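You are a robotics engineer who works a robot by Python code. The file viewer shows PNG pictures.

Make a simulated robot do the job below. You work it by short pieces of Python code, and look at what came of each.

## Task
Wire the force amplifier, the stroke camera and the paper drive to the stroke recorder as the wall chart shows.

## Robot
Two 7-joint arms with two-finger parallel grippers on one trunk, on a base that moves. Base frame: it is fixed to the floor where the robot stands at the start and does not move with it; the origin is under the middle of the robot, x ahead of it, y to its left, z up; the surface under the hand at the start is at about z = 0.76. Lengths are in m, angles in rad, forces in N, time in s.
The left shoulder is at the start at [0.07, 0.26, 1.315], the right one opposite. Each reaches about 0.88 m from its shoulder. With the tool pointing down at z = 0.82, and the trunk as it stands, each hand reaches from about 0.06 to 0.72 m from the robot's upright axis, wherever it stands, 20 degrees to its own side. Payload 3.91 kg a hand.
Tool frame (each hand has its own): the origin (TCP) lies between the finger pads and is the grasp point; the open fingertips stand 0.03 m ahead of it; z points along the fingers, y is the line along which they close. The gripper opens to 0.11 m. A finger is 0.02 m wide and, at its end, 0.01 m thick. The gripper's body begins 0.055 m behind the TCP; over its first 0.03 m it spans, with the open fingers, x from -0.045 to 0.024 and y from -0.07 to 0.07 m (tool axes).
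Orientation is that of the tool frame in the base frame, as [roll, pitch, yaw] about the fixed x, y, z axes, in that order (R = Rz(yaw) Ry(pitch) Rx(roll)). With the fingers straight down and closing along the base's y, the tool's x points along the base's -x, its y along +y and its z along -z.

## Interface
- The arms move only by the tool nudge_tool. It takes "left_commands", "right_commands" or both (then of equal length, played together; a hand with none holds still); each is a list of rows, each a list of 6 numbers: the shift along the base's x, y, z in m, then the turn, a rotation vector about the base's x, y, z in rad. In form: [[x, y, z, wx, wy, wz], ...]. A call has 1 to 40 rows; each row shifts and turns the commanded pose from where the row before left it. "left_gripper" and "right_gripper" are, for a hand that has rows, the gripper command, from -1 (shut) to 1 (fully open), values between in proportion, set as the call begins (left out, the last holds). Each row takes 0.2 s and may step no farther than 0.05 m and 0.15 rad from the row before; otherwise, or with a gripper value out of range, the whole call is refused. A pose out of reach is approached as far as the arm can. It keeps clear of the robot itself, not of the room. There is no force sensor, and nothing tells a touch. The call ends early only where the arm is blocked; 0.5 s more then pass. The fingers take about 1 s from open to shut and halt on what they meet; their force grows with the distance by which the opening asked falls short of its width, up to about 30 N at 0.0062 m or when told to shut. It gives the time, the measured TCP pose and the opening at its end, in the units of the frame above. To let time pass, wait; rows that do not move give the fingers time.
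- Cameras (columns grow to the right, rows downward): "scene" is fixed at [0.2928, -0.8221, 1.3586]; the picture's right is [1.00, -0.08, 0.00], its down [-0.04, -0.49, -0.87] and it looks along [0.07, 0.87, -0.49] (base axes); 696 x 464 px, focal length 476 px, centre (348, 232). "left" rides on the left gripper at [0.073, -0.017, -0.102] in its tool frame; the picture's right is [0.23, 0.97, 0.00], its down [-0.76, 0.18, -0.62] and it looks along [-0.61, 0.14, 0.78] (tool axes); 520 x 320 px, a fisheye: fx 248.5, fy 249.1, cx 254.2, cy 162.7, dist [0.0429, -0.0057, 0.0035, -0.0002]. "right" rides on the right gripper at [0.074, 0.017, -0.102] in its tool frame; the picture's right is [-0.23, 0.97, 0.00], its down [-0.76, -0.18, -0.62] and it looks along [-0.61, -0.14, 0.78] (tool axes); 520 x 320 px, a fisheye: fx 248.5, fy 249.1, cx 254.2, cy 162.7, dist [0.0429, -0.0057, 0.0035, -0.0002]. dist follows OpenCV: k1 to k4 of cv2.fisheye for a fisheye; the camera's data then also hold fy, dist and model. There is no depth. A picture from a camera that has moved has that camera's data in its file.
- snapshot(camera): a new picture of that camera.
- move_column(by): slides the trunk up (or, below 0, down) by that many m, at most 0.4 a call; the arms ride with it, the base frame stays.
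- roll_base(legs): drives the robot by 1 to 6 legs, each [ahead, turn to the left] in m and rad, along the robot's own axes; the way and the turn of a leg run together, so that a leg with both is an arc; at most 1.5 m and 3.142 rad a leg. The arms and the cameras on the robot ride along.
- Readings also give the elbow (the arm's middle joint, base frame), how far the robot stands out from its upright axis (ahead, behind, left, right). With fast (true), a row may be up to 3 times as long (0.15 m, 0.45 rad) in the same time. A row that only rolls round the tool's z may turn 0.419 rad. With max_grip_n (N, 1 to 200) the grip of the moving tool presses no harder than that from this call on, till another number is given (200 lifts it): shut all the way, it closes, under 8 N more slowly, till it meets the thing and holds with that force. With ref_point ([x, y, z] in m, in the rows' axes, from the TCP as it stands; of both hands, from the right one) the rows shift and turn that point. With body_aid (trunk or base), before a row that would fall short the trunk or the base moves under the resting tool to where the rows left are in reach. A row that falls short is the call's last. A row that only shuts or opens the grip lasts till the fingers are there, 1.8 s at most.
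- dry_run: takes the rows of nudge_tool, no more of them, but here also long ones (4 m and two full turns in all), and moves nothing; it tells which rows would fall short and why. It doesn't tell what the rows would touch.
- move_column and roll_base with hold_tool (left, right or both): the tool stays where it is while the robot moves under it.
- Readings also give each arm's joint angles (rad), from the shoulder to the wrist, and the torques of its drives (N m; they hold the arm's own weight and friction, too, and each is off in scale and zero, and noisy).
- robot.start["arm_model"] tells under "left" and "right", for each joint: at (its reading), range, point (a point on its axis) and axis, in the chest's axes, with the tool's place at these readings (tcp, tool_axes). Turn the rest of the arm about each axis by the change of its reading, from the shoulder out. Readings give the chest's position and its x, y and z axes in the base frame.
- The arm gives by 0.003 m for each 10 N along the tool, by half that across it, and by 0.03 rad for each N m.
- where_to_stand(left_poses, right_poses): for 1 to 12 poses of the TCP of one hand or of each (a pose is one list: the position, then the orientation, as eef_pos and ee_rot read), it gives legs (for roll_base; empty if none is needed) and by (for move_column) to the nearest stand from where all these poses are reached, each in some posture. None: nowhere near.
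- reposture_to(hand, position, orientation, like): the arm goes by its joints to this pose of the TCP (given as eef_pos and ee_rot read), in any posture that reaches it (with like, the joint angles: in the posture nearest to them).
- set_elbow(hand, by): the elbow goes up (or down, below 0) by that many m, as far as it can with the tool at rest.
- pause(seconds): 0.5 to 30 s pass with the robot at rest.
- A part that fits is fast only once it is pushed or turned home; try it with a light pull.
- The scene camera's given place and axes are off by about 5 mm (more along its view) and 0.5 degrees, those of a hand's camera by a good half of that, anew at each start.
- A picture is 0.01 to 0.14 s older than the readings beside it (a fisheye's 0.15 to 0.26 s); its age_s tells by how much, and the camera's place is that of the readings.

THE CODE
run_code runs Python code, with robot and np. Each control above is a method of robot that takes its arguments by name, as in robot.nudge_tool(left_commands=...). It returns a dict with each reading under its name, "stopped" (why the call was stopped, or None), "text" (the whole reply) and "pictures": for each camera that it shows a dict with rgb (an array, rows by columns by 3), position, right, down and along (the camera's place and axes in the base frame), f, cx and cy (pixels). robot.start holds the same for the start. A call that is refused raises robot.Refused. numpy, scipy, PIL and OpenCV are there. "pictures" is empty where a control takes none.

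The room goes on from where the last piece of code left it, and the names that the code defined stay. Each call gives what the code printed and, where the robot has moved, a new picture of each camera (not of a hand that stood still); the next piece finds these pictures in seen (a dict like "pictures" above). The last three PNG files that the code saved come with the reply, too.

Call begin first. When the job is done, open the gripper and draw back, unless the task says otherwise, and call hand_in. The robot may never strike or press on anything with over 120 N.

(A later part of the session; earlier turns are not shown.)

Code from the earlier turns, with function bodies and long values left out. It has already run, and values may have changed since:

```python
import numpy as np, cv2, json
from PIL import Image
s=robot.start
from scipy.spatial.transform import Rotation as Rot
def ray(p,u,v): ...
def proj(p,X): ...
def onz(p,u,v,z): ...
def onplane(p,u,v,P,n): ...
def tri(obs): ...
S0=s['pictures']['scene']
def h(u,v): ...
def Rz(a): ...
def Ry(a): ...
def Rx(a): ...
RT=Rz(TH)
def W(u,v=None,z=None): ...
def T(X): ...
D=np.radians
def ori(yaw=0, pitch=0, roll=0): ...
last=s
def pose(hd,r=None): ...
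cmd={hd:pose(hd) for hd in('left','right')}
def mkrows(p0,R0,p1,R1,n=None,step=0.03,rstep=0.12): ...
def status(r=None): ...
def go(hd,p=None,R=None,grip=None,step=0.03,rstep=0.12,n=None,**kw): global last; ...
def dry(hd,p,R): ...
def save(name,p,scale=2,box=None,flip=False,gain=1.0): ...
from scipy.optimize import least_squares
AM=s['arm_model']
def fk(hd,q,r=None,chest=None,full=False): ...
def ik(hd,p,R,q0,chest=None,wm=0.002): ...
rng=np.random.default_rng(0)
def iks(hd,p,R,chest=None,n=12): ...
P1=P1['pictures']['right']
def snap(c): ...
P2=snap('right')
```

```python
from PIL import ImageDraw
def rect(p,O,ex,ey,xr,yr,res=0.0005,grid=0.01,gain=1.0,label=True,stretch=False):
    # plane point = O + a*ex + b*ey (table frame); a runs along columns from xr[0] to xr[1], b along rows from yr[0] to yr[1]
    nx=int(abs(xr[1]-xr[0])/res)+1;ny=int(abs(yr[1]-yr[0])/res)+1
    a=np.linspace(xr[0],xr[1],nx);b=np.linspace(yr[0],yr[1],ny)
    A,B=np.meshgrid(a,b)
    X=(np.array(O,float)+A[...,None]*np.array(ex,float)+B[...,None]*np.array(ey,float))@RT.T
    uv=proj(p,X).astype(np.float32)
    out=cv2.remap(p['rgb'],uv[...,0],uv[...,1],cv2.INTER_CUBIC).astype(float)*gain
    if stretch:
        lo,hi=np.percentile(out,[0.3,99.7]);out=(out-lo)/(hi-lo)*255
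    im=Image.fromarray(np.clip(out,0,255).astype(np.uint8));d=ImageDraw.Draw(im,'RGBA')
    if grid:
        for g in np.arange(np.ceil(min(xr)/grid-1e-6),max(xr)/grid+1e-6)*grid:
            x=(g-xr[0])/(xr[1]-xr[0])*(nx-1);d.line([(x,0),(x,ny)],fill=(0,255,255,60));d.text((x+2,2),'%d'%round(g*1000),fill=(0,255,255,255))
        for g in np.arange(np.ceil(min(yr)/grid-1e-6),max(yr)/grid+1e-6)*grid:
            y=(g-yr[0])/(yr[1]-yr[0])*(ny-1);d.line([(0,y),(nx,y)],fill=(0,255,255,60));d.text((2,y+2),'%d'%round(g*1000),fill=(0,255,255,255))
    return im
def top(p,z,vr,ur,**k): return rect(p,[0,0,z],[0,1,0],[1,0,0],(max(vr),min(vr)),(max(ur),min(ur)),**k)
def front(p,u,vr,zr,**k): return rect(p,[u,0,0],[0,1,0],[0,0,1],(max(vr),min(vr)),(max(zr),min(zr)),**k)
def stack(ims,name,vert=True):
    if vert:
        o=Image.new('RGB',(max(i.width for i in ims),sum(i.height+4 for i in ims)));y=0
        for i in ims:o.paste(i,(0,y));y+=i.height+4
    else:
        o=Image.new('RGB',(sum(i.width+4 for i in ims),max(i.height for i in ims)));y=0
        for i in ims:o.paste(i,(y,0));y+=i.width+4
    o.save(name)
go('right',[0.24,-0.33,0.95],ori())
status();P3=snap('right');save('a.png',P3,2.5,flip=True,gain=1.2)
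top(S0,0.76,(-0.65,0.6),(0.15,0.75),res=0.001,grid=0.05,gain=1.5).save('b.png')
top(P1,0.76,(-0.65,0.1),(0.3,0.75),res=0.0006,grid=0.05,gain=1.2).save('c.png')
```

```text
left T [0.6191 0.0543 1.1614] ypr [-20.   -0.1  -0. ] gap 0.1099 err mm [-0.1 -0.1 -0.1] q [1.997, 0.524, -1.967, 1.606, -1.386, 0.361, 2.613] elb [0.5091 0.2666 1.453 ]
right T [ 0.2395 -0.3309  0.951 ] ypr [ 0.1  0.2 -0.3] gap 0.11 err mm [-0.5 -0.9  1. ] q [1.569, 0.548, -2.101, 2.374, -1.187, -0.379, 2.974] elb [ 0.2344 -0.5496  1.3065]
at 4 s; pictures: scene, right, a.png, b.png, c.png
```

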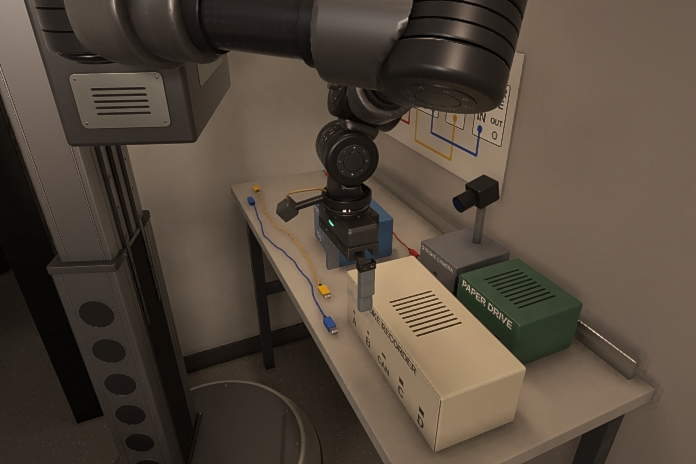

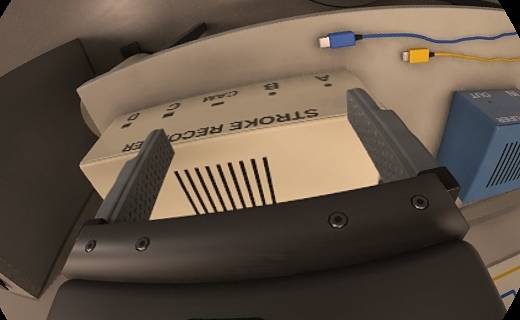

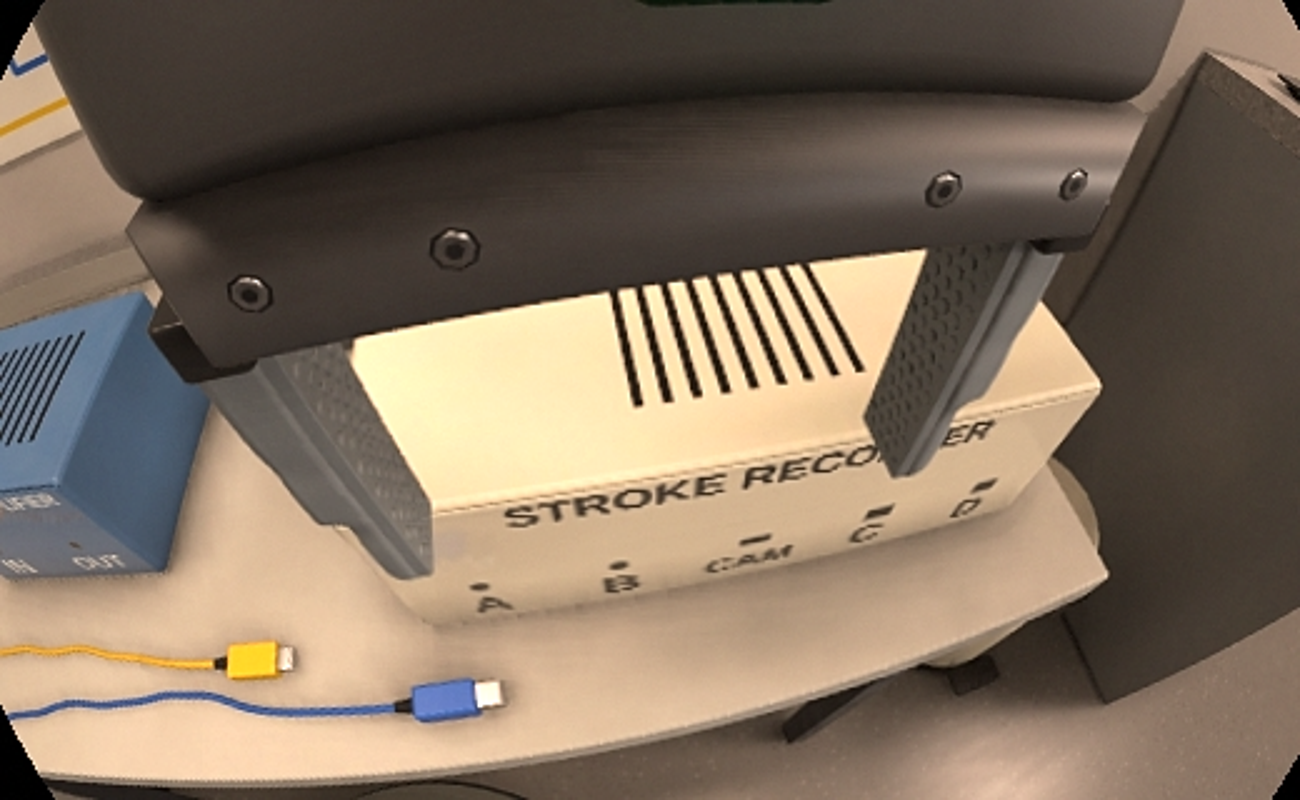

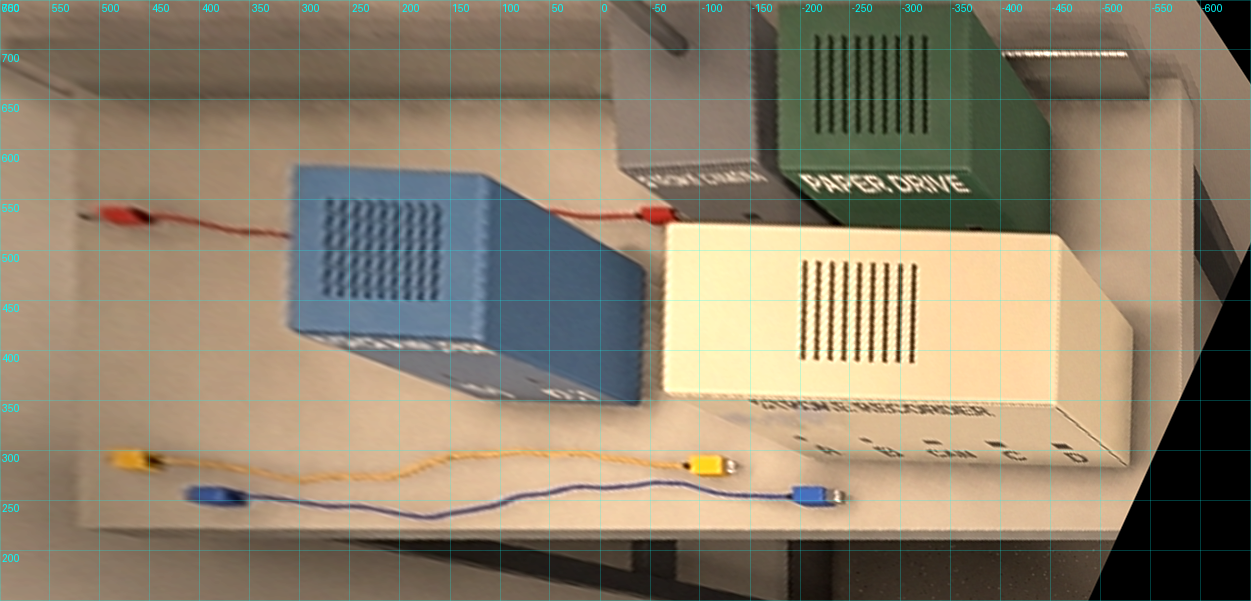

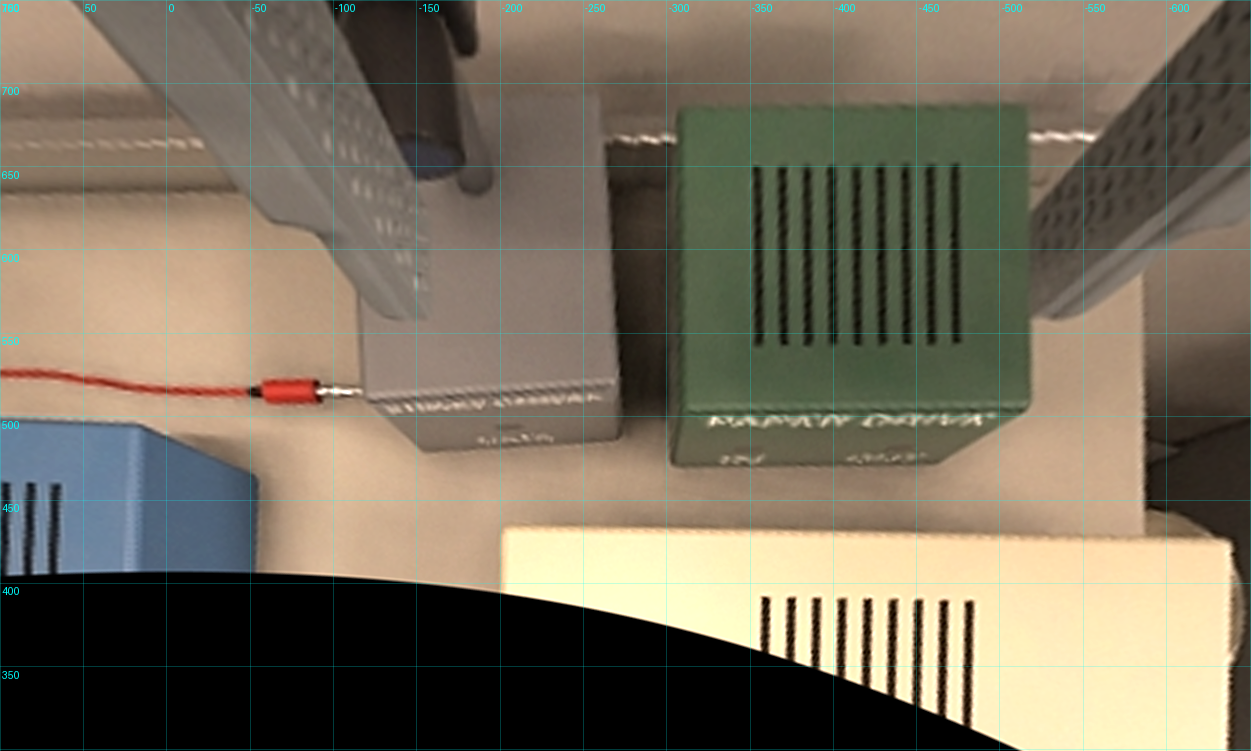

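```python
import time
def chest(u,v,hdg,z): return (W(u,v,z),RT@Rz(D(hdg)))
targets=[([0.255,-0.15,0.793],-90),([0.255,-0.15,0.95],-90),([0.44,-0.34,0.825],0),([0.44,-0.34,0.97],0),([0.45,-0.2,0.825],0),([0.515,-0.075,0.793],-90),([0.32,-0.01,0.825],0),([0.27,0.1,0.793],90),([0.27,0.1,0.95],90),([0.25,-0.31,0.825],0),([0.25,-0.485,0.825],0),([0.25,-0.485,0.95],0)]
t0=time.time()
for ch in [(0,0,-20,1.315),(-0.12,0,0,1.315),(-0.12,0,0,1.42),(-0.15,0.1,0,1.315),(-0.15,-0.1,0,1.315)]:
    print(ch)
    for p,y in targets:
        o=[]
        for q0 in ([0.02,0.14,-0.01,1.87,0.42,-1.6,-0.74-D(y)],[1.3,0.4,-1.9,1.6,-1.1,0,2.4-D(y)]):
            q,e,m=ik('right',W(p),ori(y),np.array(q0),chest(*ch))
            o.append('%s e%.3f m%.2f'%(np.round(q,2),e,m))
        print('  ',p,y,*o)
print(time.time()-t0)
```

```text
-1.14  0.05  2.52] e0.000 m0.33
   [0.45, -0.2, 0.825] 0 [ 0.37 -0.15 -0.62  1.39  0.44 -1.81 -0.15] e0.000 m0.20 [ 1.24  0.02 -1.86  1.24 -1.19 -0.23  2.45] e0.000 m0.28
   [0.515, -0.075, 0.793] -90 [ 0.6  -0.4  -0.56  0.75 -0.26 -1.45  2.16] e0.000 m0.00 [ 0.6  -0.4  -0.56  0.75 -0.26 -1.45  2.16] e0.000 m0.00
   [0.32, -0.01, 0.825] 0 [ 0.19 -0.19 -1.11  1.6   0.32 -1.87  0.46] e0.000 m0.14 [ 1.09 -0.31 -1.88  1.44 -1.36 -0.44  3.  ] e0.000 m0.00
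   [0.27, 0.1, 0.793] 90 [ 0.12 -0.33 -1.24  1.36  0.05 -1.71 -0.71] e0.000 m0.07 [ 0.12 -0.33 -1.24  1.36  0.05 -1.71 -0.71] e0.000 m0.07
   [0.27, 0.1, 0.95] 90 [ 0.15 -0.4  -1.23  1.66  0.03 -2.01 -0.69] e0.041 m0.00 [ 1.23 -0.4  -1.7   1.73 -1.47 -0.31  1.77] e0.064 m0.00
   [0.25, -0.31, 0.825] 0 [-0.07  0.22 -0.48  2.07  0.46 -1.94 -0.28] e0.000 m0.07 [ 1.2   0.51 -2.01  2.04 -1.14 -0.56  2.69] e0.000 m0.31
   [0.25, -0.485, 0.825] 0 [ 0.02  0.14  0.11  1.87  0.4  -1.93 -0.84] e0.000 m0.08 [ 1.12  0.94 -1.77  1.82 -1.07 -0.39  2.03] e0.000 m0.40
   [0.25, -0.485, 0.95] 0 [ 0.05  0.02  0.32  2.12  0.   -2.01 -0.67] e0.070 m0.00 [ 1.61  0.99 -2.04  2.11 -1.18 -0.2   2.3 ] e0.000 m0.29
(-0.12, 0, 0, 1.315)
   [0.255, -0.15, 0.793] -90 [ 0.04  0.13 -0.61  1.85  0.53 -1.84  1.67] e0.000 m0.17 [ 0.04  0.13 -0.61  1.85  0.53 -1.84  1.67] e0.000 m0.17
   [0.255, -0.15, 0.95] -90 [-0.02  0.01 -0.35  2.2   0.   -2.01  1.92] e0.072 m0.00 [-0.02  0.01 -0.35  2.2   0.   -2.01  1.92] e0.072 m0.00
   [0.44, -0.34, 0.825] 0 [ 0.44  0.09  0.02  1.32  0.39 -1.77 -0.44] e0.000 m0.24 [ 1.23  0.59 -1.76  1.16 -1.11 -0.11  2.15] e0.000 m0.36
   [0.44, -0.34, 0.97] 0 [ 0.52  0.08  0.14  1.56  0.   -2.01 -0.16] e0.043 m0.00 [ 1.64  0.66 -2.02  1.51 -1.17  0.08  2.42] e0.000 m0.29
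   [0.45, -0.2, 0.825] 0 [ 0.47 -0.04 -0.24  1.28  0.43 -1.76 -0.19] e0.000 m0.25 [ 1.24  0.31 -1.77  1.1  -1.16 -0.15  2.36] e0.000 m0.31
   [0.515, -0.075, 0.793] -90 [ 0.81 -0.21 -0.24  0.51 -0.12 -1.34  2.  ] e0.000 m0.19 [ 0.81 -0.21 -0.24  0.51 -0.12 -1.34  2.01] e0.000 m0.19
   [0.32, -0.01, 0.825] 0 [ 0.3  -0.12 -0.75  1.53  0.44 -1.85  0.32] e0.000 m0.16 [ 1.19  0.   -1.82  1.39 -1.26 -0.33  2.95] e0.000 m0.05
   [0.27, 0.1, 0.793] 90 [ 0.26 -0.28 -0.83  1.31  0.1  -1.69 -0.8 ] e0.000 m0.12 [ 1.07 -0.3  -1.86  1.08 -1.23 -0.36  1.39] e0.000 m0.10
   [0.27, 0.1, 0.95] 90 [ 0.32 -0.34 -0.79  1.61  0.   -2.01 -0.73] e0.036 m0.00 [ 1.59 -0.32 -1.97  1.55 -1.17  0.02  1.87] e0.000 m0.08
   [0.25, -0.31, 0.825] 0 [-0.07  0.17 -0.1   1.99  0.46 -1.94 -0.32] e0.000 m0.07 [ 1.12  0.83 -1.83  1.96 -1.11 -0.49  2.62] e0.000 m0.35
   [0.25, -0.485, 0.825] 0 [ 0.05  0.14  0.48  1.79  0.32 -1.91 -0.79] e0.000 m0.09 [ 0.93  1.19 -1.55  1.73 -1.02 -0.31  2.02] e0.000 m0.45
   [0.25, -0.485, 0.95] 0 [ 0.11  0.08  0.64  2.03  0.   -2.01 -0.64] e0.067 m0.00 [ 1.51  1.31 -1.89  2.01 -1.23 -0.17  2.24] e0.000 m0.23
(-0.12, 0, 0, 1.42)
   [0.255, -0.15, 0.793] -90 [-0.03 -0.02 -0.39  1.5   0.34 -1.48  1.62] e0.000 m0.38 [-0.03 -0.02 -0.39  1.5   0.34 -1.48  1.62] e0.000 m0.38
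   [0.255, -0.15, 0.95] -90 [ 0.09  0.16 -0.62  1.99  0.45 -2.01  1.78] e0.000 m0.00 [ 0.09  0.16 -0.62  1.99  0.45 -2.01  1.78] e0.000 m0.00
   [0.44, -0.34, 0.825] 0 [ 0.49  0.18  0.07  0.87 -0.58 -1.34  0.42] e0.000 m0.58 [ 0.93  0.4  -1.37  0.63 -1.04 -0.27  1.66] e0.000 m0.42
   [0.44, -0.34, 0.97] 0 [ 0.45  0.11  0.03  1.43  0.27 -1.89 -0.33] e0.000 m0.12 [ 1.34  0.62 -1.85  1.29 -1.13 -0.07  2.25] e0.000 m0.34
   [0.45, -0.2, 0.825] 0 [ 0.59  0.07 -0.26  0.77 -0.71 -1.26  0.87] e0.000 m0.47 [ 0.89  0.15 -1.11  0.52 -1.06 -0.56  1.63] e0.000 m0.40
   [0.515, -0.075, 0.793] -90 [ 0.82 -0.24 -0.21  0.18 -0.   -0.97  1.89] e0.042 m0.15 [ 0.82 -0.24 -0.21  0.18 -0.   -0.97  1.89] e0.042 m0.15
   [0.32, -0.01, 0.825] 0 [ 0.37 -0.11 -0.57  1.09 -0.83 -1.42  1.39] e0.000 m0.29 [ 0.52 -0.07 -0.76  0.99 -1.12 -1.23  1.81] e0.000 m0.33
   [0.27, 0.1, 0.793] 90 [ 0.47 -0.28 -0.94  0.76 -0.63 -1.19 -0.02] e0.000 m0.12 [ 0.47 -0.28 -0.94  0.75 -0.64 -1.18 -0.01] e0.000 m0.12
   [0.27, 0.1, 0.95] 90 [ 0.32 -0.27 -0.94  1.44  0.38 -1.86 -0.97] e0.000 m0.13 [ 1.26 -0.31 -1.96  1.28 -1.21 -0.2   1.61] e0.000 m0.09
   [0.25, -0.31, 0.825] 0 [-0.08  0.01  0.02  1.66  0.56 -1.59 -0.57] e0.000 m0.41 [ 0.7   0.76 -1.45  1.61 -1.02 -0.61  2.2 ] e0.000 m0.44
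   [0.25, -0.485, 0.825] 0 [ 0.1   0.06  0.54  1.45  0.53 -1.56 -1.07] e0.000 m0.44 [ 0.58  1.01 -1.28  1.39 -0.89 -0.35  1.75] e0.000 m0.58
   [0.25, -0.485, 0.95] 0 [ 0.05  0.15  0.49  1.84  0.28 -1.98 -0.76] e0.000 m0.03 [ 1.01  1.21 -1.6   1.78 -1.05 -0.3   2.06] e0.000 m0.41
(-0.15, 0.1, 0, 1.315)
   [0.255, -0.15, 0.793] -90 [ 0.02  0.13 -0.27  1.82  0.5  -1.84  1.35] e0.000 m0.17 [ 0.02  0.13 -0.27  1.82  0.5  -1.84  1.35] e0.000 m0.17
   [0.255, -0.15, 0.95] -90 [ 0.01  0.   -0.03  2.16  0.   -2.01  1.6 ] e0.071 m0.00 [ 0.01  0.   -0.03  2.16  0.   -2.01  1.6 ] e0.071 m0.00
   [0.44, -0.34, 0.825] 0 [ 0.64  0.16  0.16  0.94  0.73 -1.61 -0.95] e0.000 m0.39 [ 1.22  0.59 -1.75  0.77 -1.1   0.06  1.79] e0.000 m0.37
   [0.44, -0.34, 0.97] 0 [ 0.66  0.21  0.26  1.34  0.   -2.01 -0.33] e0.014 m0.00 [ 1.62  0.72 -2.03  1.2  -1.18  0.19  2.07] e0.000 m0.28
   [0.45, -0.2, 0.825] 0 [ 0.56  0.03 -0.06  1.12  0.51 -1.69 -0.48] e0.000 m0.31 [ 1.24  0.42 -1.76  0.92 -1.13 -0.05  2.09] e0.000 m0.33
   [0.515, -0.075, 0.793] -90 [ 0.89 -0.1  -0.1   0.39 -0.05 -1.28  1.76] e0.000 m0.30 [ 0.89 -0.1  -0.1   0.39 -0.05 -1.28  1.76] e0.000 m0.30
   [0.32, -0.01, 0.825] 0 [ 0.28 -0.02 -0.54  1.6   0.44 -1.87  0.11] e0.000 m0.13 [ 1.22  0.24 -1.84  1.49 -1.2  -0.31  2.81] e0.000 m0.19
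   [0.27, 0.1, 0.793] 90 [ 0.24 -0.13 -0.75  1.48  0.36 -1.76 -1.18] e0.000 m0.25 [ 1.17 -0.05 -1.94  1.36 -1.14 -0.32  1.41] e0.000 m0.32
   [0.27, 0.1, 0.95] 90 [ 0.26 -0.19 -0.61  1.8   0.   -2.01 -0.93] e0.053 m0.00 [ 1.63 -0.07 -2.03  1.77 -1.11 -0.03  1.81] e0.000 m0.34
   [0.25, -0.31, 0.825] 0 [ 0.04  0.14  0.23  1.83  0.37 -1.92 -0.59] e0.000 m0.08 [ 1.07  1.02 -1.69  1.77 -1.07 -0.36  2.25] e0.000 m0.40
   [0.25, -0.485, 0.825] 0 [ 0.24  0.25  0.7   1.48  0.13 -1.82 -0.86] e0.000 m0.19 [ 0.95  1.2  -1.53  1.37 -1.   -0.11  1.7 ] e0.000 m0.47
   [0.25, -0.485, 0.95] 0 [ 0.3   0.28  0.73  1.69  0.   -2.01 -0.78] e0.044 m0.00 [ 1.48  1.34 -1.83  1.63 -1.23 -0.04  1.85] e0.000 m0.24
(-0.15, -0.1, 0, 1.315)
   [0.255, -0.15, 0.793] -90 [ 0.2  -0.02 -0.79  1.62  0.58 -1.81  1.78] e0.000 m0.20 [ 0.2  -0.02 -0.79  1.62  0.59 -1.81  1.78] e0.000 m0.20
   [0.255, -0.15, 0.95] -90 [ 0.17 -0.11 -0.55  1.95  0.   -2.01  2.13] e0.063 m0.00 [ 0.17 -0.11 -0.55  1.95  0.   -2.01  2.13] e0.063 m0.00
   [0.44, -0.34, 0.825] 0 [ 0.52 -0.01 -0.15  1.19  0.42 -1.72 -0.28] e0.000 m0.29 [ 1.24  0.34 -1.76  0.99 -1.15 -0.1   2.23] e0.000 m0.32
   [0.44, -0.34, 0.97] 0 [ 0.6  -0.02 -0.03  1.46  0.   -2.01  0.04] e0.031 m0.00 [ 1.62  0.42 -2.    1.38 -1.18  0.12  2.55] e0.000 m0.29
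   [0.45, -0.2, 0.825] 0 [ 0.73 -0.11 -0.17  0.81 -0.97 -1.53  1.17] e0.000 m0.30 [ 1.2  -0.01 -1.67  0.64 -1.22 -0.15  2.21] e0.000 m0.25
   [0.515, -0.075, 0.793] -90 [ 0.97 -0.38 -0.25  0.18 -0.   -1.13  2.02] e0.042 m0.03 [ 0.97 -0.38 -0.25  0.18 -0.   -1.13  2.02] e0.042 m0.03
   [0.32, -0.01, 0.825] 0 [ 0.42 -0.34 -0.64  1.16 -0.02 -1.7   0.73] e0.000 m0.06 [ 1.06 -0.3  -1.52  0.78 -1.34 -0.48  2.59] e0.000 m0.10
   [0.27, 0.1, 0.793] 90 [ 0.48 -0.4  -0.81  0.93 -0.63 -1.43 -0.05] e0.039 m0.00 [ 0.48 -0.4  -0.81  0.93 -0.63 -1.43 -0.05] e0.039 m0.00
   [0.27, 0.1, 0.95] 90 [ 0.54 -0.4  -1.1   1.39  0.68 -2.01 -1.07] e0.045 m0.00 [ 1.31 -0.4  -1.58  1.12 -1.46 -0.26  1.49] e0.039 m0.00
   [0.25, -0.31, 0.825] 0 [ 0.05  0.14 -0.38  1.91  0.42 -1.94 -0.01] e0.000 m0.07 [ 1.2   0.53 -1.9   1.86 -1.16 -0.45  2.86] e0.000 m0.15
   [0.25, -0.485, 0.825] 0 [ 0.03  0.14  0.15  1.86  0.39 -1.93 -0.53] e0.000 m0.08 [ 1.09  0.97 -1.72  1.8  -1.08 -0.38  2.33] e0.000 m0.39
   [0.25, -0.485, 0.95] 0 [ 0.06  0.02  0.36  2.1   0.   -2.01 -0.36] e0.070 m0.00 [ 1.59  1.03 -2.02  2.09 -1.19 -0.2   2.59] e0.000 m0.28
11.683637619018555
at 4 s; pictures: none, as the robot has not moved
```

```python
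def f25(u,v): return (519-((u+.5)/2.5-.5),319-((v+.5)/2.5-.5))
print('left wall floor',[T(onz(S0,*h(u,v),0)) for u,v in((380,745),(520,700),(610,680))])
for n,o in dict(
 recTopBL=[(S0,*h(826,513)),(P1,*f25(513,741))],
 recTopBR=[(S0,*h(1050,737)),(P1,*f25(1087,586)),(P2,*f25(1066,374))],
 recTopFR=[(S0,*h(881,797)),(P2,*f25(1210,630)),(P3,*f25(1102,386))],
 recBotFR=[(S0,*h(871,903)),(P3,*f25(1011,507))],
 pdTopFR=[(S0,*h(1039,653)),(P1,*f25(919,535)),(P2,*f25(866,318))],
 pdTopFL=[(S0,*h(917,550)),(P1,*f25(652,606)),(P2,*f25(549,369))],
 pdTopBR=[(S0,*h(1164,607)),(P1,*f25(834,365))],
 pdIN=[(P1,*f25(718,627)),(P2,*f25(638,431))],
 camDATA=[(S0,*h(870,547)),(P1,*f25(505,650))],
 camTopFR=[(P1,*f25(592,596)),(P2,*f25(488,372))],
 D=[(S0,*h(842,822)),(P3,*f25(985,486))],
 CAM=[(S0,*h(768,711)),(P3,*f25(755,540))],
 B=[(S0,*h(736,665)),(P3,*f25(619,565))],
 A=[(S0,*h(708,624)),(P3,*f25(480,586))],
 ampBotFR=[(S0,*h(675,533)),(P2,*f25(167,771)),(P3,*f25(166,571))],
 ampTopFR=[(S0,*h(675,457)),(P2,*f25(35,732)),(P3,*f25(58,486))],
 ).items():
    X,e=tri(o);print(n,T(X),e)
top(P3,0.767,(-0.3,0.0),(0.2,0.36),res=0.00025,grid=0.01,gain=1.2).save('a.png')
```

```text
left wall floor [array([-0.0097,  0.5824,  0.    ]), array([0.2665, 0.5909, 0.    ]), array([0.4525, 0.571 , 0.    ])]
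recTopBL [ 0.4166 -0.228   0.8783] [array([-2.3, -0.1]), array([-1.5,  3.4])]
recTopBR [ 0.4068 -0.5397  0.8774] [array([-2.2,  1.1]), array([-0.2,  1.2]), array([0.1, 1.4])]
recTopFR [ 0.2713 -0.5359  0.8752] [array([-3.2,  3.1]), array([-1.2, -0.9]), array([2.4, 5.5])]
recBotFR [ 0.2695 -0.5376  0.7737] [array([-5.3,  3.1]), array([1.1, 5.9])]
pdTopFR [ 0.4719 -0.4598  0.8655] [array([-1.7,  1.2]), array([-1.1,  1. ]), array([1.4, 1.5])]
pdTopFL [ 0.47   -0.3049  0.8675] [array([-0.8,  0.5]), array([-1.6,  1.1]), array([1.9, 0.4])]
pdTopBR [ 0.6049 -0.4586  0.8665] [array([-2. ,  1.3]), array([-0.2,  2.2])]
pdIN [ 0.4665 -0.3429  0.8114] [array([-1.1,  0.5]), array([ 1.3, -0.5])]
camDATA [ 0.4805 -0.2173  0.8142] [array([-1.8,  0.1]), array([-0.8,  2.3])]
camTopFR [ 0.4872 -0.2752  0.8522] [array([-1.3,  0.7]), array([ 1.5, -0.6])]
D [ 0.2691 -0.4983  0.8128] [array([-4.2,  2.7]), array([1.1, 5.6])]
CAM [ 0.2736 -0.3802  0.8117] [array([-3.9,  2.3]), array([1. , 6.6])]
B [ 0.275  -0.3212  0.8124] [array([-3.4,  2. ]), array([0.7, 6.3])]
A [ 0.2764 -0.2622  0.8129] [array([-3.2,  1.7]), array([0.5, 6.1])]
ampBotFR [ 0.3311 -0.0572  0.7704] [array([-3. ,  2.1]), array([ 0.5, -0.2]), array([0.2, 5.7])]
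ampTopFR [ 0.333  -0.0527  0.862 ] [array([-3.6,  3. ]), array([1.2, 1.7]), array([0.1, 6.6])]
at 4 s; pictures: a.png
```

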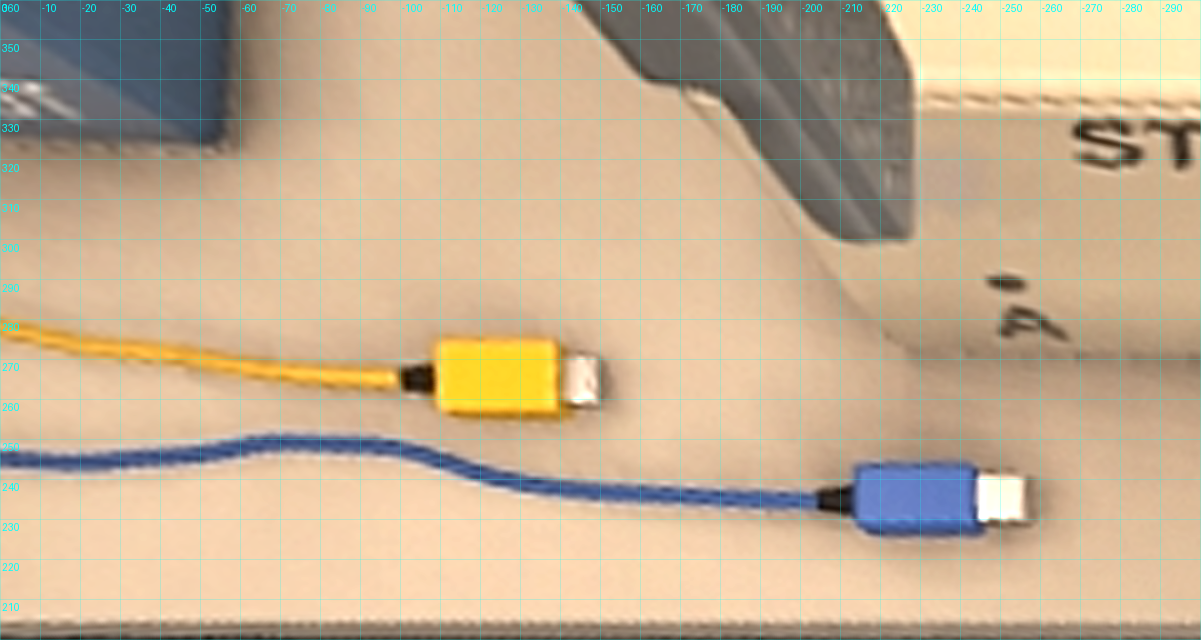

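```python
def sync():
    for hd in('left','right'): cmd[hd]=pose(hd)
last=robot.move_column(by=0.09); sync()
last=robot.roll_base(legs=[[-0.12,0]]); sync()
status(); print(last['text'])
```

```text
left T [0.5019 0.099  1.2534] ypr [-20.    0.2   0. ] gap 0.1099 err mm [0. 0. 0.] q [2.004, 0.524, -1.97, 1.609, -1.384, 0.365, 2.616] elb [0.3941 0.3092 1.5427]
right T [ 0.1247 -0.2896  1.042 ] ypr [-0.   0.2 -0.2] gap 0.11 err mm [0. 0. 0.] q [1.574, 0.548, -2.103, 2.374, -1.185, -0.372, 2.974] elb [ 0.1221 -0.5033  1.3955]
time_s: 7.5
left_eef_pos: [0.4378, 0.2647, 1.2534]
left_ee_rot: [3.141, 0.004, -3.141]
left_finger_gap: 0.1099
left_joint angles: [2.004, 0.524, -1.97, 1.609, -1.384, 0.365, 2.616]
left_joint torques: [20.0, -2.54, 5.85, -2.41, 0.15, -0.11, -0.22]
left_elbow: [0.2646, 0.4253, 1.5427]
right_eef_pos: [0.2162, -0.2295, 1.042]
right_ee_rot: [-3.138, 0.004, -2.793]
right_finger_gap: 0.11
right_joint angles: [1.574, 0.548, -2.103, 2.374, -1.185, -0.372, 2.974]
right_joint torques: [22.78, 2.74, 8.11, 3.83, -0.21, 0.12, -0.03]
right_elbow: [0.2869, -0.4312, 1.3955]
trunk travel left (down, up): [-0.921, 0.019]
robot x, y, heading: [-0.1204, -0.002, 0.001]
stands out: [0.61, 0.284, 0.504, 0.512]
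chest position: [-0.1252, -0.0002, 1.412]
chest axes: [[1.0, 0.0, 0.0037], [0.0, 1.0, 0.0001], [-0.0037, -0.0001, 1.0]]
at 8 s; pictures: scene, right, left
```

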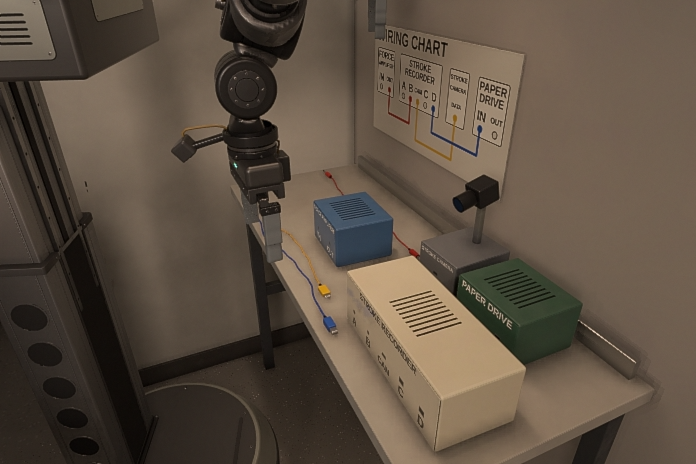

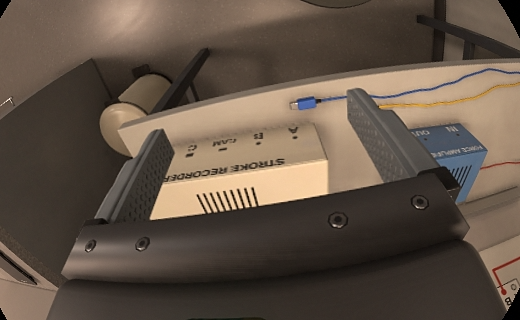

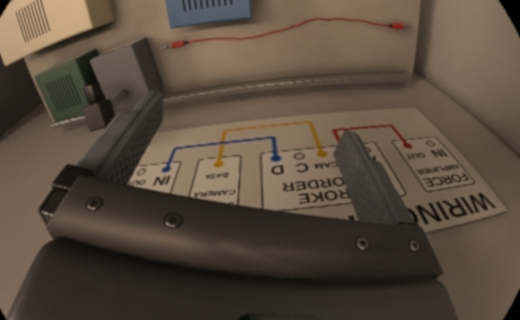

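```python
def pathchk(hd,q1,n=11):
    q0=np.array(last[hd+'_joint angles'])
    for a in np.linspace(0,1,n):
        p,R,pts=fk(hd,q0+(q1-q0)*a,full=True)
        print('  tcp',np.round(T(p),2),'elb',np.round(T(pts[3]),2),'wr',np.round(T(pts[5]),2),'z',np.round(T(R[:,2]),2))
qd=np.array([0.2,0.1,-0.2,1.9,0.3,-1.7,0])
pL=[0.30,0.08,1.05];RL=ori(-20,25)
qL,e,m=ik('left',W(pL),RL,qd);print(qL,e,m);pathchk('left',qL)
pR=[0.2,-0.33,1.04];RR=ori(-20,25)
qR,e,m=ik('right',W(pR),RR,qd);print(qR,e,m);pathchk('right',qR)
```

```text
[ 0.2479  0.5042 -0.939   2.4163  0.3955 -1.9224  0.6485] 3.930742553522794e-05 0.08473232805014419
  tcp [0.5  0.1  1.26] elb [0.39 0.31 1.55] wr [0.5  0.1  1.45] z [ 0. -0. -1.]
  tcp [0.49 0.03 1.19] elb [0.41 0.3  1.49] wr [0.48 0.07 1.38] z [ 0.08 -0.17 -0.98]
  tcp [ 0.47 -0.03  1.15] elb [0.41 0.3  1.44] wr [0.44 0.04 1.33] z [ 0.12 -0.37 -0.92]
  tcp [ 0.44 -0.09  1.13] elb [0.41 0.3  1.38] wr [0.4  0.02 1.29] z [ 0.17 -0.57 -0.81]
  tcp [ 0.41 -0.12  1.13] elb [0.4  0.3  1.32] wr [0.36 0.01 1.26] z [ 0.24 -0.71 -0.67]
  tcp [ 0.39 -0.14  1.14] elb [0.39 0.31 1.27] wr [0.33 0.01 1.24] z [ 0.35 -0.77 -0.54]
  tcp [ 0.39 -0.13  1.14] elb [0.36 0.32 1.22] wr [0.3  0.01 1.23] z [ 0.48 -0.74 -0.47]
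  tcp [ 0.39 -0.09  1.14] elb [0.33 0.33 1.17] wr [0.27 0.03 1.23] z [ 0.6  -0.63 -0.49]
  tcp [ 0.38 -0.04  1.11] elb [0.28 0.34 1.14] wr [0.25 0.05 1.23] z [ 0.65 -0.47 -0.6 ]
  tcp [0.35 0.02 1.08] elb [0.24 0.36 1.11] wr [0.24 0.07 1.23] z [ 0.59 -0.3  -0.75]
  tcp [0.3  0.08 1.05] elb [0.19 0.38 1.08] wr [0.22 0.11 1.22] z [ 0.4  -0.14 -0.91]
[ 0.1122  0.4243 -0.5798  2.3069  0.5973 -1.8488  0.11  ] 2.744487968489834e-05 0.15834479434326365
  tcp [ 0.12 -0.29  1.04] elb [ 0.12 -0.5   1.4 ] wr [ 0.12 -0.29  1.23] z [ 0. -0. -1.]
  tcp [ 0.15 -0.2   1.04] elb [ 0.12 -0.5   1.35] wr [ 0.12 -0.25  1.22] z [ 0.16  0.26 -0.95]
  tcp [ 0.19 -0.13  1.07] elb [ 0.11 -0.49  1.31] wr [ 0.12 -0.21  1.22] z [ 0.33  0.46 -0.82]
  tcp [ 0.22 -0.08  1.1 ] elb [ 0.1  -0.48  1.27] wr [ 0.13 -0.19  1.23] z [ 0.51  0.55 -0.66]
  tcp [ 0.26 -0.07  1.14] elb [ 0.08 -0.47  1.22] wr [ 0.13 -0.17  1.24] z [ 0.67  0.53 -0.52]
  tcp [ 0.29 -0.09  1.17] elb [ 0.06 -0.46  1.19] wr [ 0.14 -0.17  1.25] z [ 0.8   0.41 -0.43]
  tcp [ 0.32 -0.13  1.18] elb [ 0.03 -0.44  1.15] wr [ 0.15 -0.18  1.26] z [ 0.88  0.23 -0.42]
  tcp [ 0.32 -0.19  1.16] elb [-0.   -0.43  1.12] wr [ 0.15 -0.2   1.26] z [ 0.86  0.05 -0.5 ]
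  tcp [ 0.3  -0.25  1.13] elb [-0.04 -0.41  1.1 ] wr [ 0.15 -0.23  1.25] z [ 0.77 -0.1  -0.63]
  tcp [ 0.26 -0.3   1.09] elb [-0.08 -0.4   1.08] wr [ 0.14 -0.26  1.23] z [ 0.6  -0.17 -0.78]
  tcp [ 0.2  -0.33  1.04] elb [-0.13 -0.38  1.07] wr [ 0.12 -0.3   1.21] z [ 0.4  -0.14 -0.91]
at 8 s; pictures: none, as the robot has not moved
```

```python
def repo(hd,p,R,q):
    global last
    last=robot.reposture_to(hand=hd,position=list(map(float,W(p))),orientation=list(map(float,Rot.from_matrix(R).as_euler('xyz'))),like=list(map(float,q)))
    cmd[hd]=(W(p),R) if not last['stopped'] else pose(hd)
    status()
pL=[0.32,0.17,1.05]
qL,e,m=ik('left',W(pL),RL,qd);print(qL,e,m)
repo('left',pL,RL,qL)
repo('right',pR,RR,qR)
print(last['stands out'])
```

```text
[ 0.0438  0.6431 -0.7135  2.4917  0.7193 -1.8348  0.2078] 4.249731854421616e-05 0.021612652239969776
left T [0.3201 0.1707 1.0502] ypr [-20.1  25.3  -0.1] gap 0.1099 err mm [0.1 0.7 0.2] q [0.03, 0.654, -0.712, 2.513, 0.693, -1.827, 0.239] elb [0.148  0.4502 1.0969]
right T [ 0.1282 -0.2899  1.0418] ypr [ 0.   0.1 -0.2] gap 0.11 err mm [ 3.5 -0.3 -0.2] q [1.576, 0.548, -2.101, 2.375, -1.187, -0.368, 2.976] elb [ 0.1216 -0.506   1.3967]
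left T [0.3204 0.1705 1.0504] ypr [-20.   25.3   0. ] gap 0.1099 err mm [0.4 0.5 0.4] q [0.031, 0.654, -0.714, 2.512, 0.691, -1.827, 0.243] elb [0.1488 0.4514 1.0994]
right T [ 0.2007 -0.3311  1.0399] ypr [-19.9  25.2  -0. ] gap 0.11 err mm [ 0.7 -1.1 -0.1] q [0.096, 0.421, -0.562, 2.327, 0.56, -1.848, 0.129] elb [-0.1268 -0.38    1.0634]
[0.443, 0.284, 0.555, 0.476]
at 16 s; pictures: scene, right, left
```

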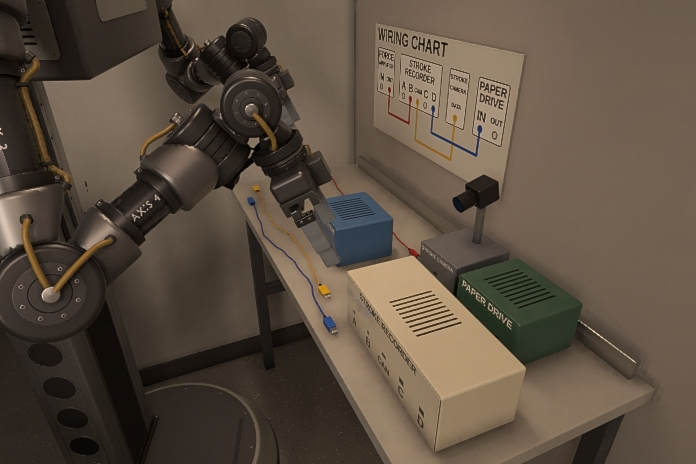

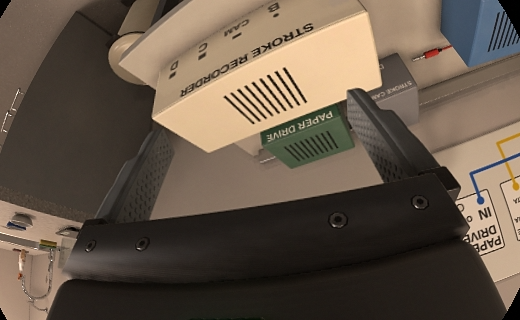

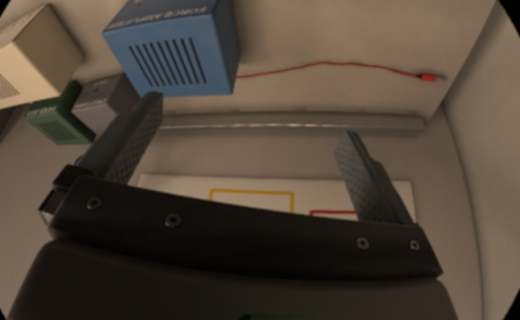

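```python
VR=[];VL=[]
def view(hd):
    p=snap(hd); p['tp'],p['tR']=pose(hd); p['hd']=hd; p['q']=last[hd+'_joint angles']
    (VR if hd=='right' else VL).append(p); return p
def ok(hd,p,R):
    p0,R0=cmd[hd]
    t=robot.dry_run(**{hd+'_commands':mkrows(p0,R0,W(p),R)})['text']
    if 'every row is in reach' in t: return True
    print(p,t); return False
def gov(hd,p,R,**k):
    if not ok(hd,p,R): return None
    go(hd,p,R,**k); return view(hd)
ims=[]
for p,R in (([0.2,-0.38,0.92],ori(0,25)),([0.2,-0.47,0.84],ori(0,40)),([0.2,-0.35,0.84],ori(0,40))):
    v=gov('right',p,R)
    if v: ims.append(front(v,0.273,(-0.55,-0.22),(0.765,0.885),res=0.00028,grid=0.02))
status()
stack(ims,'a.png')
```

```text
[0.2, -0.47, 0.84] right hand would fall short: row 1, 2, 3, 4, 5 (row 1: the arm would meet the robot's body; short by 0.024 m and 0.052 rad; another posture of the arm reaches the last pose; with body_aid the robot looks for a place from which the rows are in reach)
[0.2, -0.35, 0.84] right hand would fall short: row 1, 2, 3 (row 1: the arm would meet the robot's body; short by 0.028 m and 0.087 rad; another posture of the arm reaches the last pose; with body_aid the robot looks for a place from which the rows are in reach)
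left T [0.3201 0.1703 1.0506] ypr [-20.   25.3   0. ] gap 0.1099 err mm [0.1 0.3 0.6] q [0.031, 0.654, -0.714, 2.512, 0.691, -1.827, 0.243] elb [0.1488 0.4514 1.0994]
right T [ 0.2006 -0.3806  0.9208] ypr [ 0.1 25.3 -0.1] gap 0.11 err mm [ 0.6 -0.6  0.8] q [0.096, -0.171, 0.141, 1.894, 1.407, -1.6, -1.913] elb [-0.0509 -0.1954  1.0435]
at 18 s; pictures: scene, right, a.png
```

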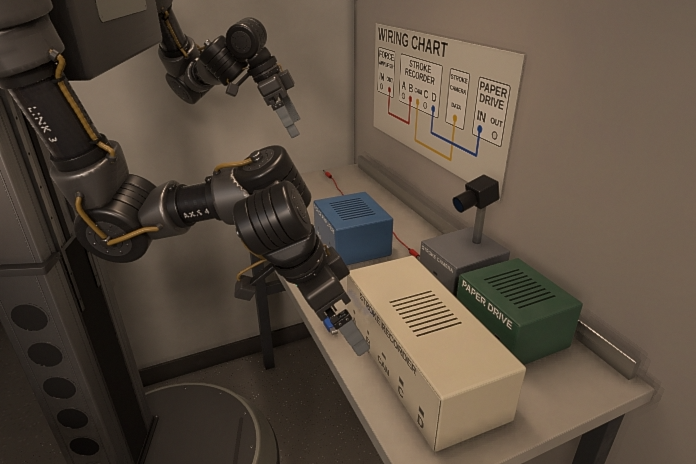

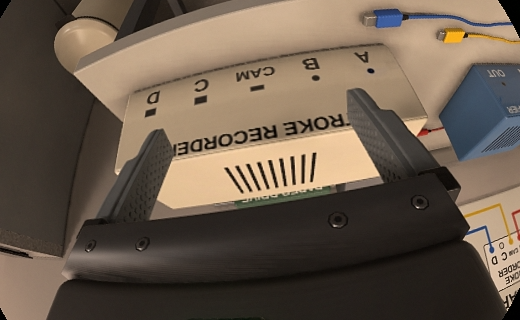

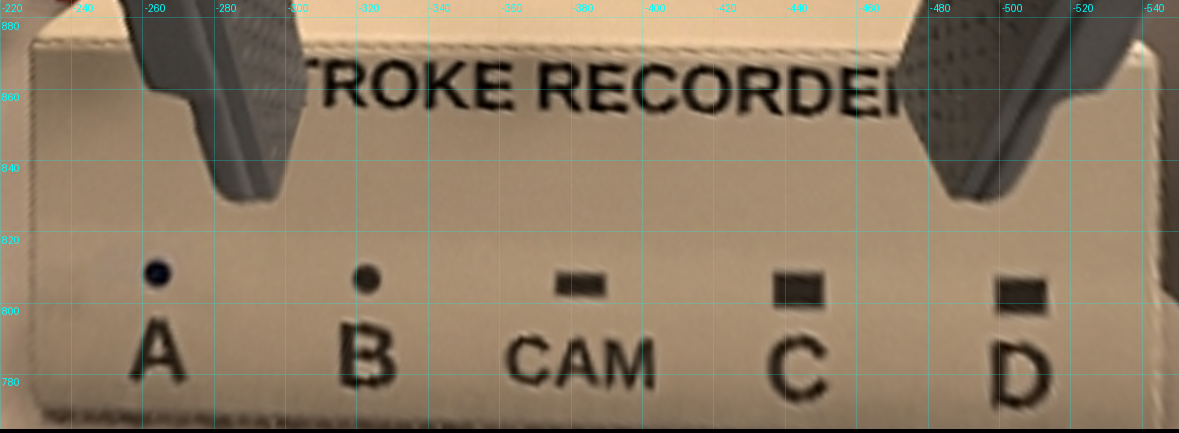

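```python
def ph(hd):
    p,R=pose(hd);print(hd,np.round(T(p),4),last[hd+'_joint angles'],'elb',np.round(T(last[hd+'_elbow']),2))
for p,R in (([0.24,-0.38,0.95],ori(0,15)),([0.32,-0.38,0.95],ori(0,0)),([0.40,-0.38,0.94],ori(0,0)),([0.40,-0.38,0.94],ori(-40,0)),([0.36,-0.38,0.95],ori(-85,0)),([0.28,-0.30,0.94],ori(-85,0)),([0.26,-0.33,0.94],ori(-40,0))):
    v=gov('right',p,R); ph('right')
stack([Image.fromarray(v['rgb'][::-1,::-1]) for v in VR[1:4]],'a.png')
stack([Image.fromarray(v['rgb'][::-1,::-1]) for v in VR[4:]],'b.png')
```

```text
right [ 0.239  -0.3798  0.9507] [0.197, 0.206, -0.372, 1.831, 1.199, -1.845, -1.126] elb [-0.06 -0.32  1.05]
[0.32, -0.38, 0.95] right hand would fall short: row 2, 3 (row 2: the arm would meet the robot's body; short by 0.022 m and 0.07 rad; another posture of the arm reaches the last pose; with body_aid the robot looks for a place from which the rows are in reach)
right [ 0.239  -0.3798  0.9507] [0.197, 0.206, -0.372, 1.831, 1.199, -1.845, -1.126] elb [-0.06 -0.32  1.05]
right [ 0.4009 -0.3791  0.9404] [0.709, -0.094, -0.194, 0.904, 0.899, -1.646, -1.035] elb [ 0.13 -0.28  1.15]
right [ 0.4008 -0.3809  0.9396] [0.784, -0.157, -0.094, 0.757, 1.169, -1.522, -0.642] elb [ 0.16 -0.27  1.17]
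right [ 0.3605 -0.3801  0.9501] [0.677, 0.012, -0.466, 1.007, 1.381, -1.871, 0.129] elb [ 0.11 -0.31  1.13]
right [ 0.2809 -0.301   0.9391] [0.393, 0.173, -0.698, 1.602, 1.026, -2.014, 0.775] elb [ 0.01 -0.33  1.07]
right [ 0.2604 -0.3307  0.939 ] [0.215, 0.03, -0.187, 1.728, 0.195, -1.939, 0.344] elb [-0.03 -0.27  1.05]
at 28 s; pictures: scene, right, a.png, b.png
```

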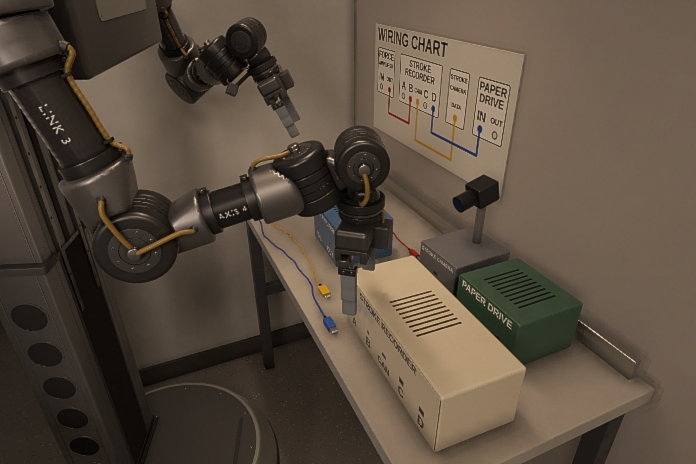

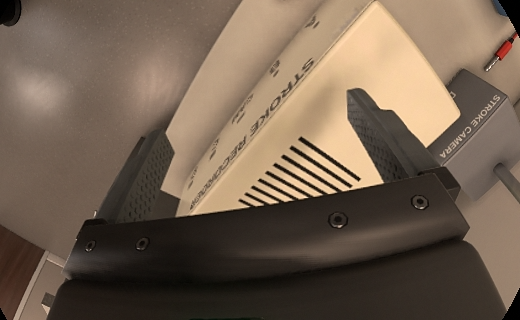

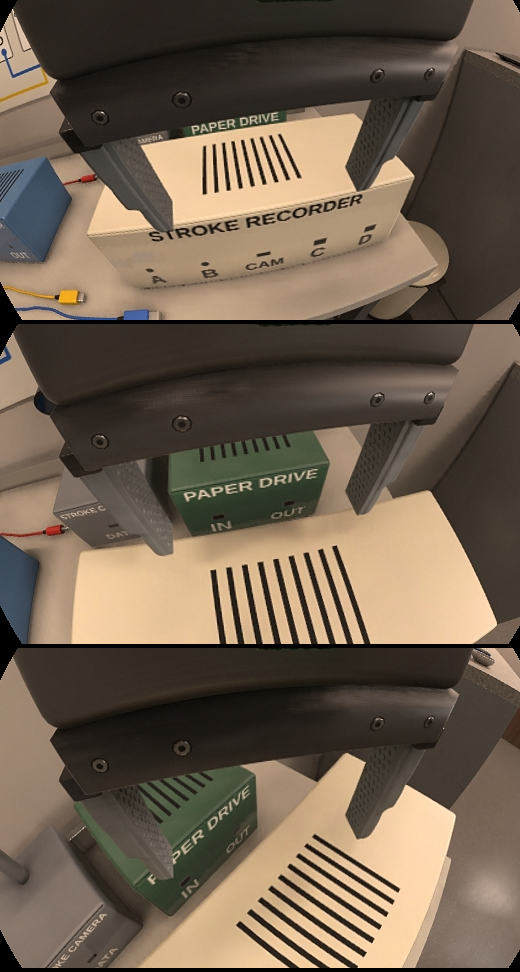

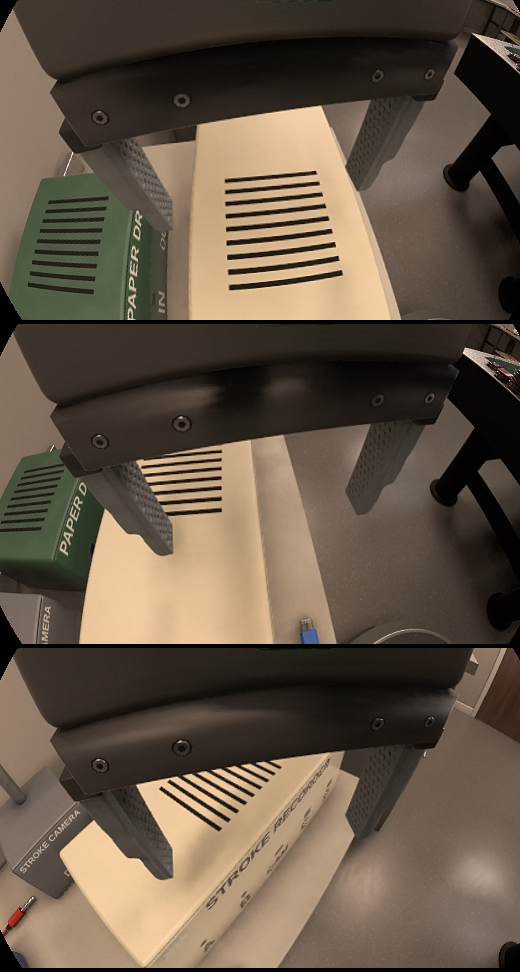

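```python
for p,R in (([0.36,-0.38,0.94],ori(40,0)),([0.36,-0.38,0.94],ori(85,0)),([0.34,-0.40,0.93],ori(85,10)),([0.33,-0.38,0.93],ori(20,10)),([0.30,-0.42,0.95],ori(30,25))):
    v=gov('right',p,R); ph('right')
ims=[top(v,0.873,(-0.46,-0.31),(0.28,0.40),res=0.0005,grid=0.02) for v in VR]
def sheet(ims,name,nc=4):
    w=max(i.width for i in ims)+4;hh=max(i.height for i in ims)+4
    o=Image.new('RGB',(w*nc,hh*((len(ims)+nc-1)//nc)))
    for k,i in enumerate(ims):o.paste(i,(k%nc*w,k//nc*hh))
    o.save(name)
sheet(ims,'a.png')
```

```text
[0.36, -0.38, 0.94] right hand would fall short: row 3, 4, 5, 6, 7, 8, 9, 10, 11, 12 (row 3: the arm would meet the robot's body; short by 0.005 m and 0.052 rad; another posture of the arm reaches the last pose; with body_aid the robot looks for a place from which the rows are in reach)
right [ 0.2604 -0.3307  0.939 ] [0.215, 0.03, -0.187, 1.728, 0.195, -1.939, 0.344] elb [-0.03 -0.27  1.05]
[0.36, -0.38, 0.94] right hand would fall short: row 3, 4, 5, 6, 7, 8, 9, 10, 11, 12, 13, 14, 15, 16, 17, 18, 19 (row 3: the arm would meet the robot's body; short by 0.005 m and 0.105 rad; another posture of the arm reaches the last pose; with body_aid the robot looks for a place from which the rows are in reach)
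right [ 0.2604 -0.3307  0.939 ] [0.215, 0.03, -0.187, 1.728, 0.195, -1.939, 0.344] elb [-0.03 -0.27  1.05]
[0.34, -0.4, 0.93] right hand would fall short: row 3, 4, 5, 6, 7, 8, 9, 10, 11, 12, 13, 14, 15, 16, 17, 18, 19 (row 3: the arm would meet the robot's body; short by 0.005 m and 0.105 rad; another posture of the arm reaches the last pose; with body_aid the robot looks for a place from which the rows are in reach)
right [ 0.2604 -0.3307  0.939 ] [0.215, 0.03, -0.187, 1.728, 0.195, -1.939, 0.344] elb [-0.03 -0.27  1.05]
[0.33, -0.38, 0.93] right hand would fall short: row 4, 5, 6, 7, 8, 9 (row 4: the arm would meet the robot's body; short by 0.009 m and 0.105 rad; another posture of the arm reaches the last pose; with body_aid the robot looks for a place from which the rows are in reach)
right [ 0.2604 -0.3307  0.939 ] [0.215, 0.03, -0.187, 1.728, 0.195, -1.939, 0.344] elb [-0.03 -0.27  1.05]
[0.3, -0.42, 0.95] right hand would fall short: row 3, 4, 5, 6, 7, 8, 9, 10, 11 (row 3: the arm would meet the robot's body; short by 0.004 m and 0.052 rad; another posture of the arm reaches the last pose; with body_aid the robot looks for a place from which the rows are in reach)
right [ 0.2604 -0.3307  0.939 ] [0.215, 0.03, -0.187, 1.728, 0.195, -1.939, 0.344] elb [-0.03 -0.27  1.05]
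at 28 s; pictures: scene, a.png
```

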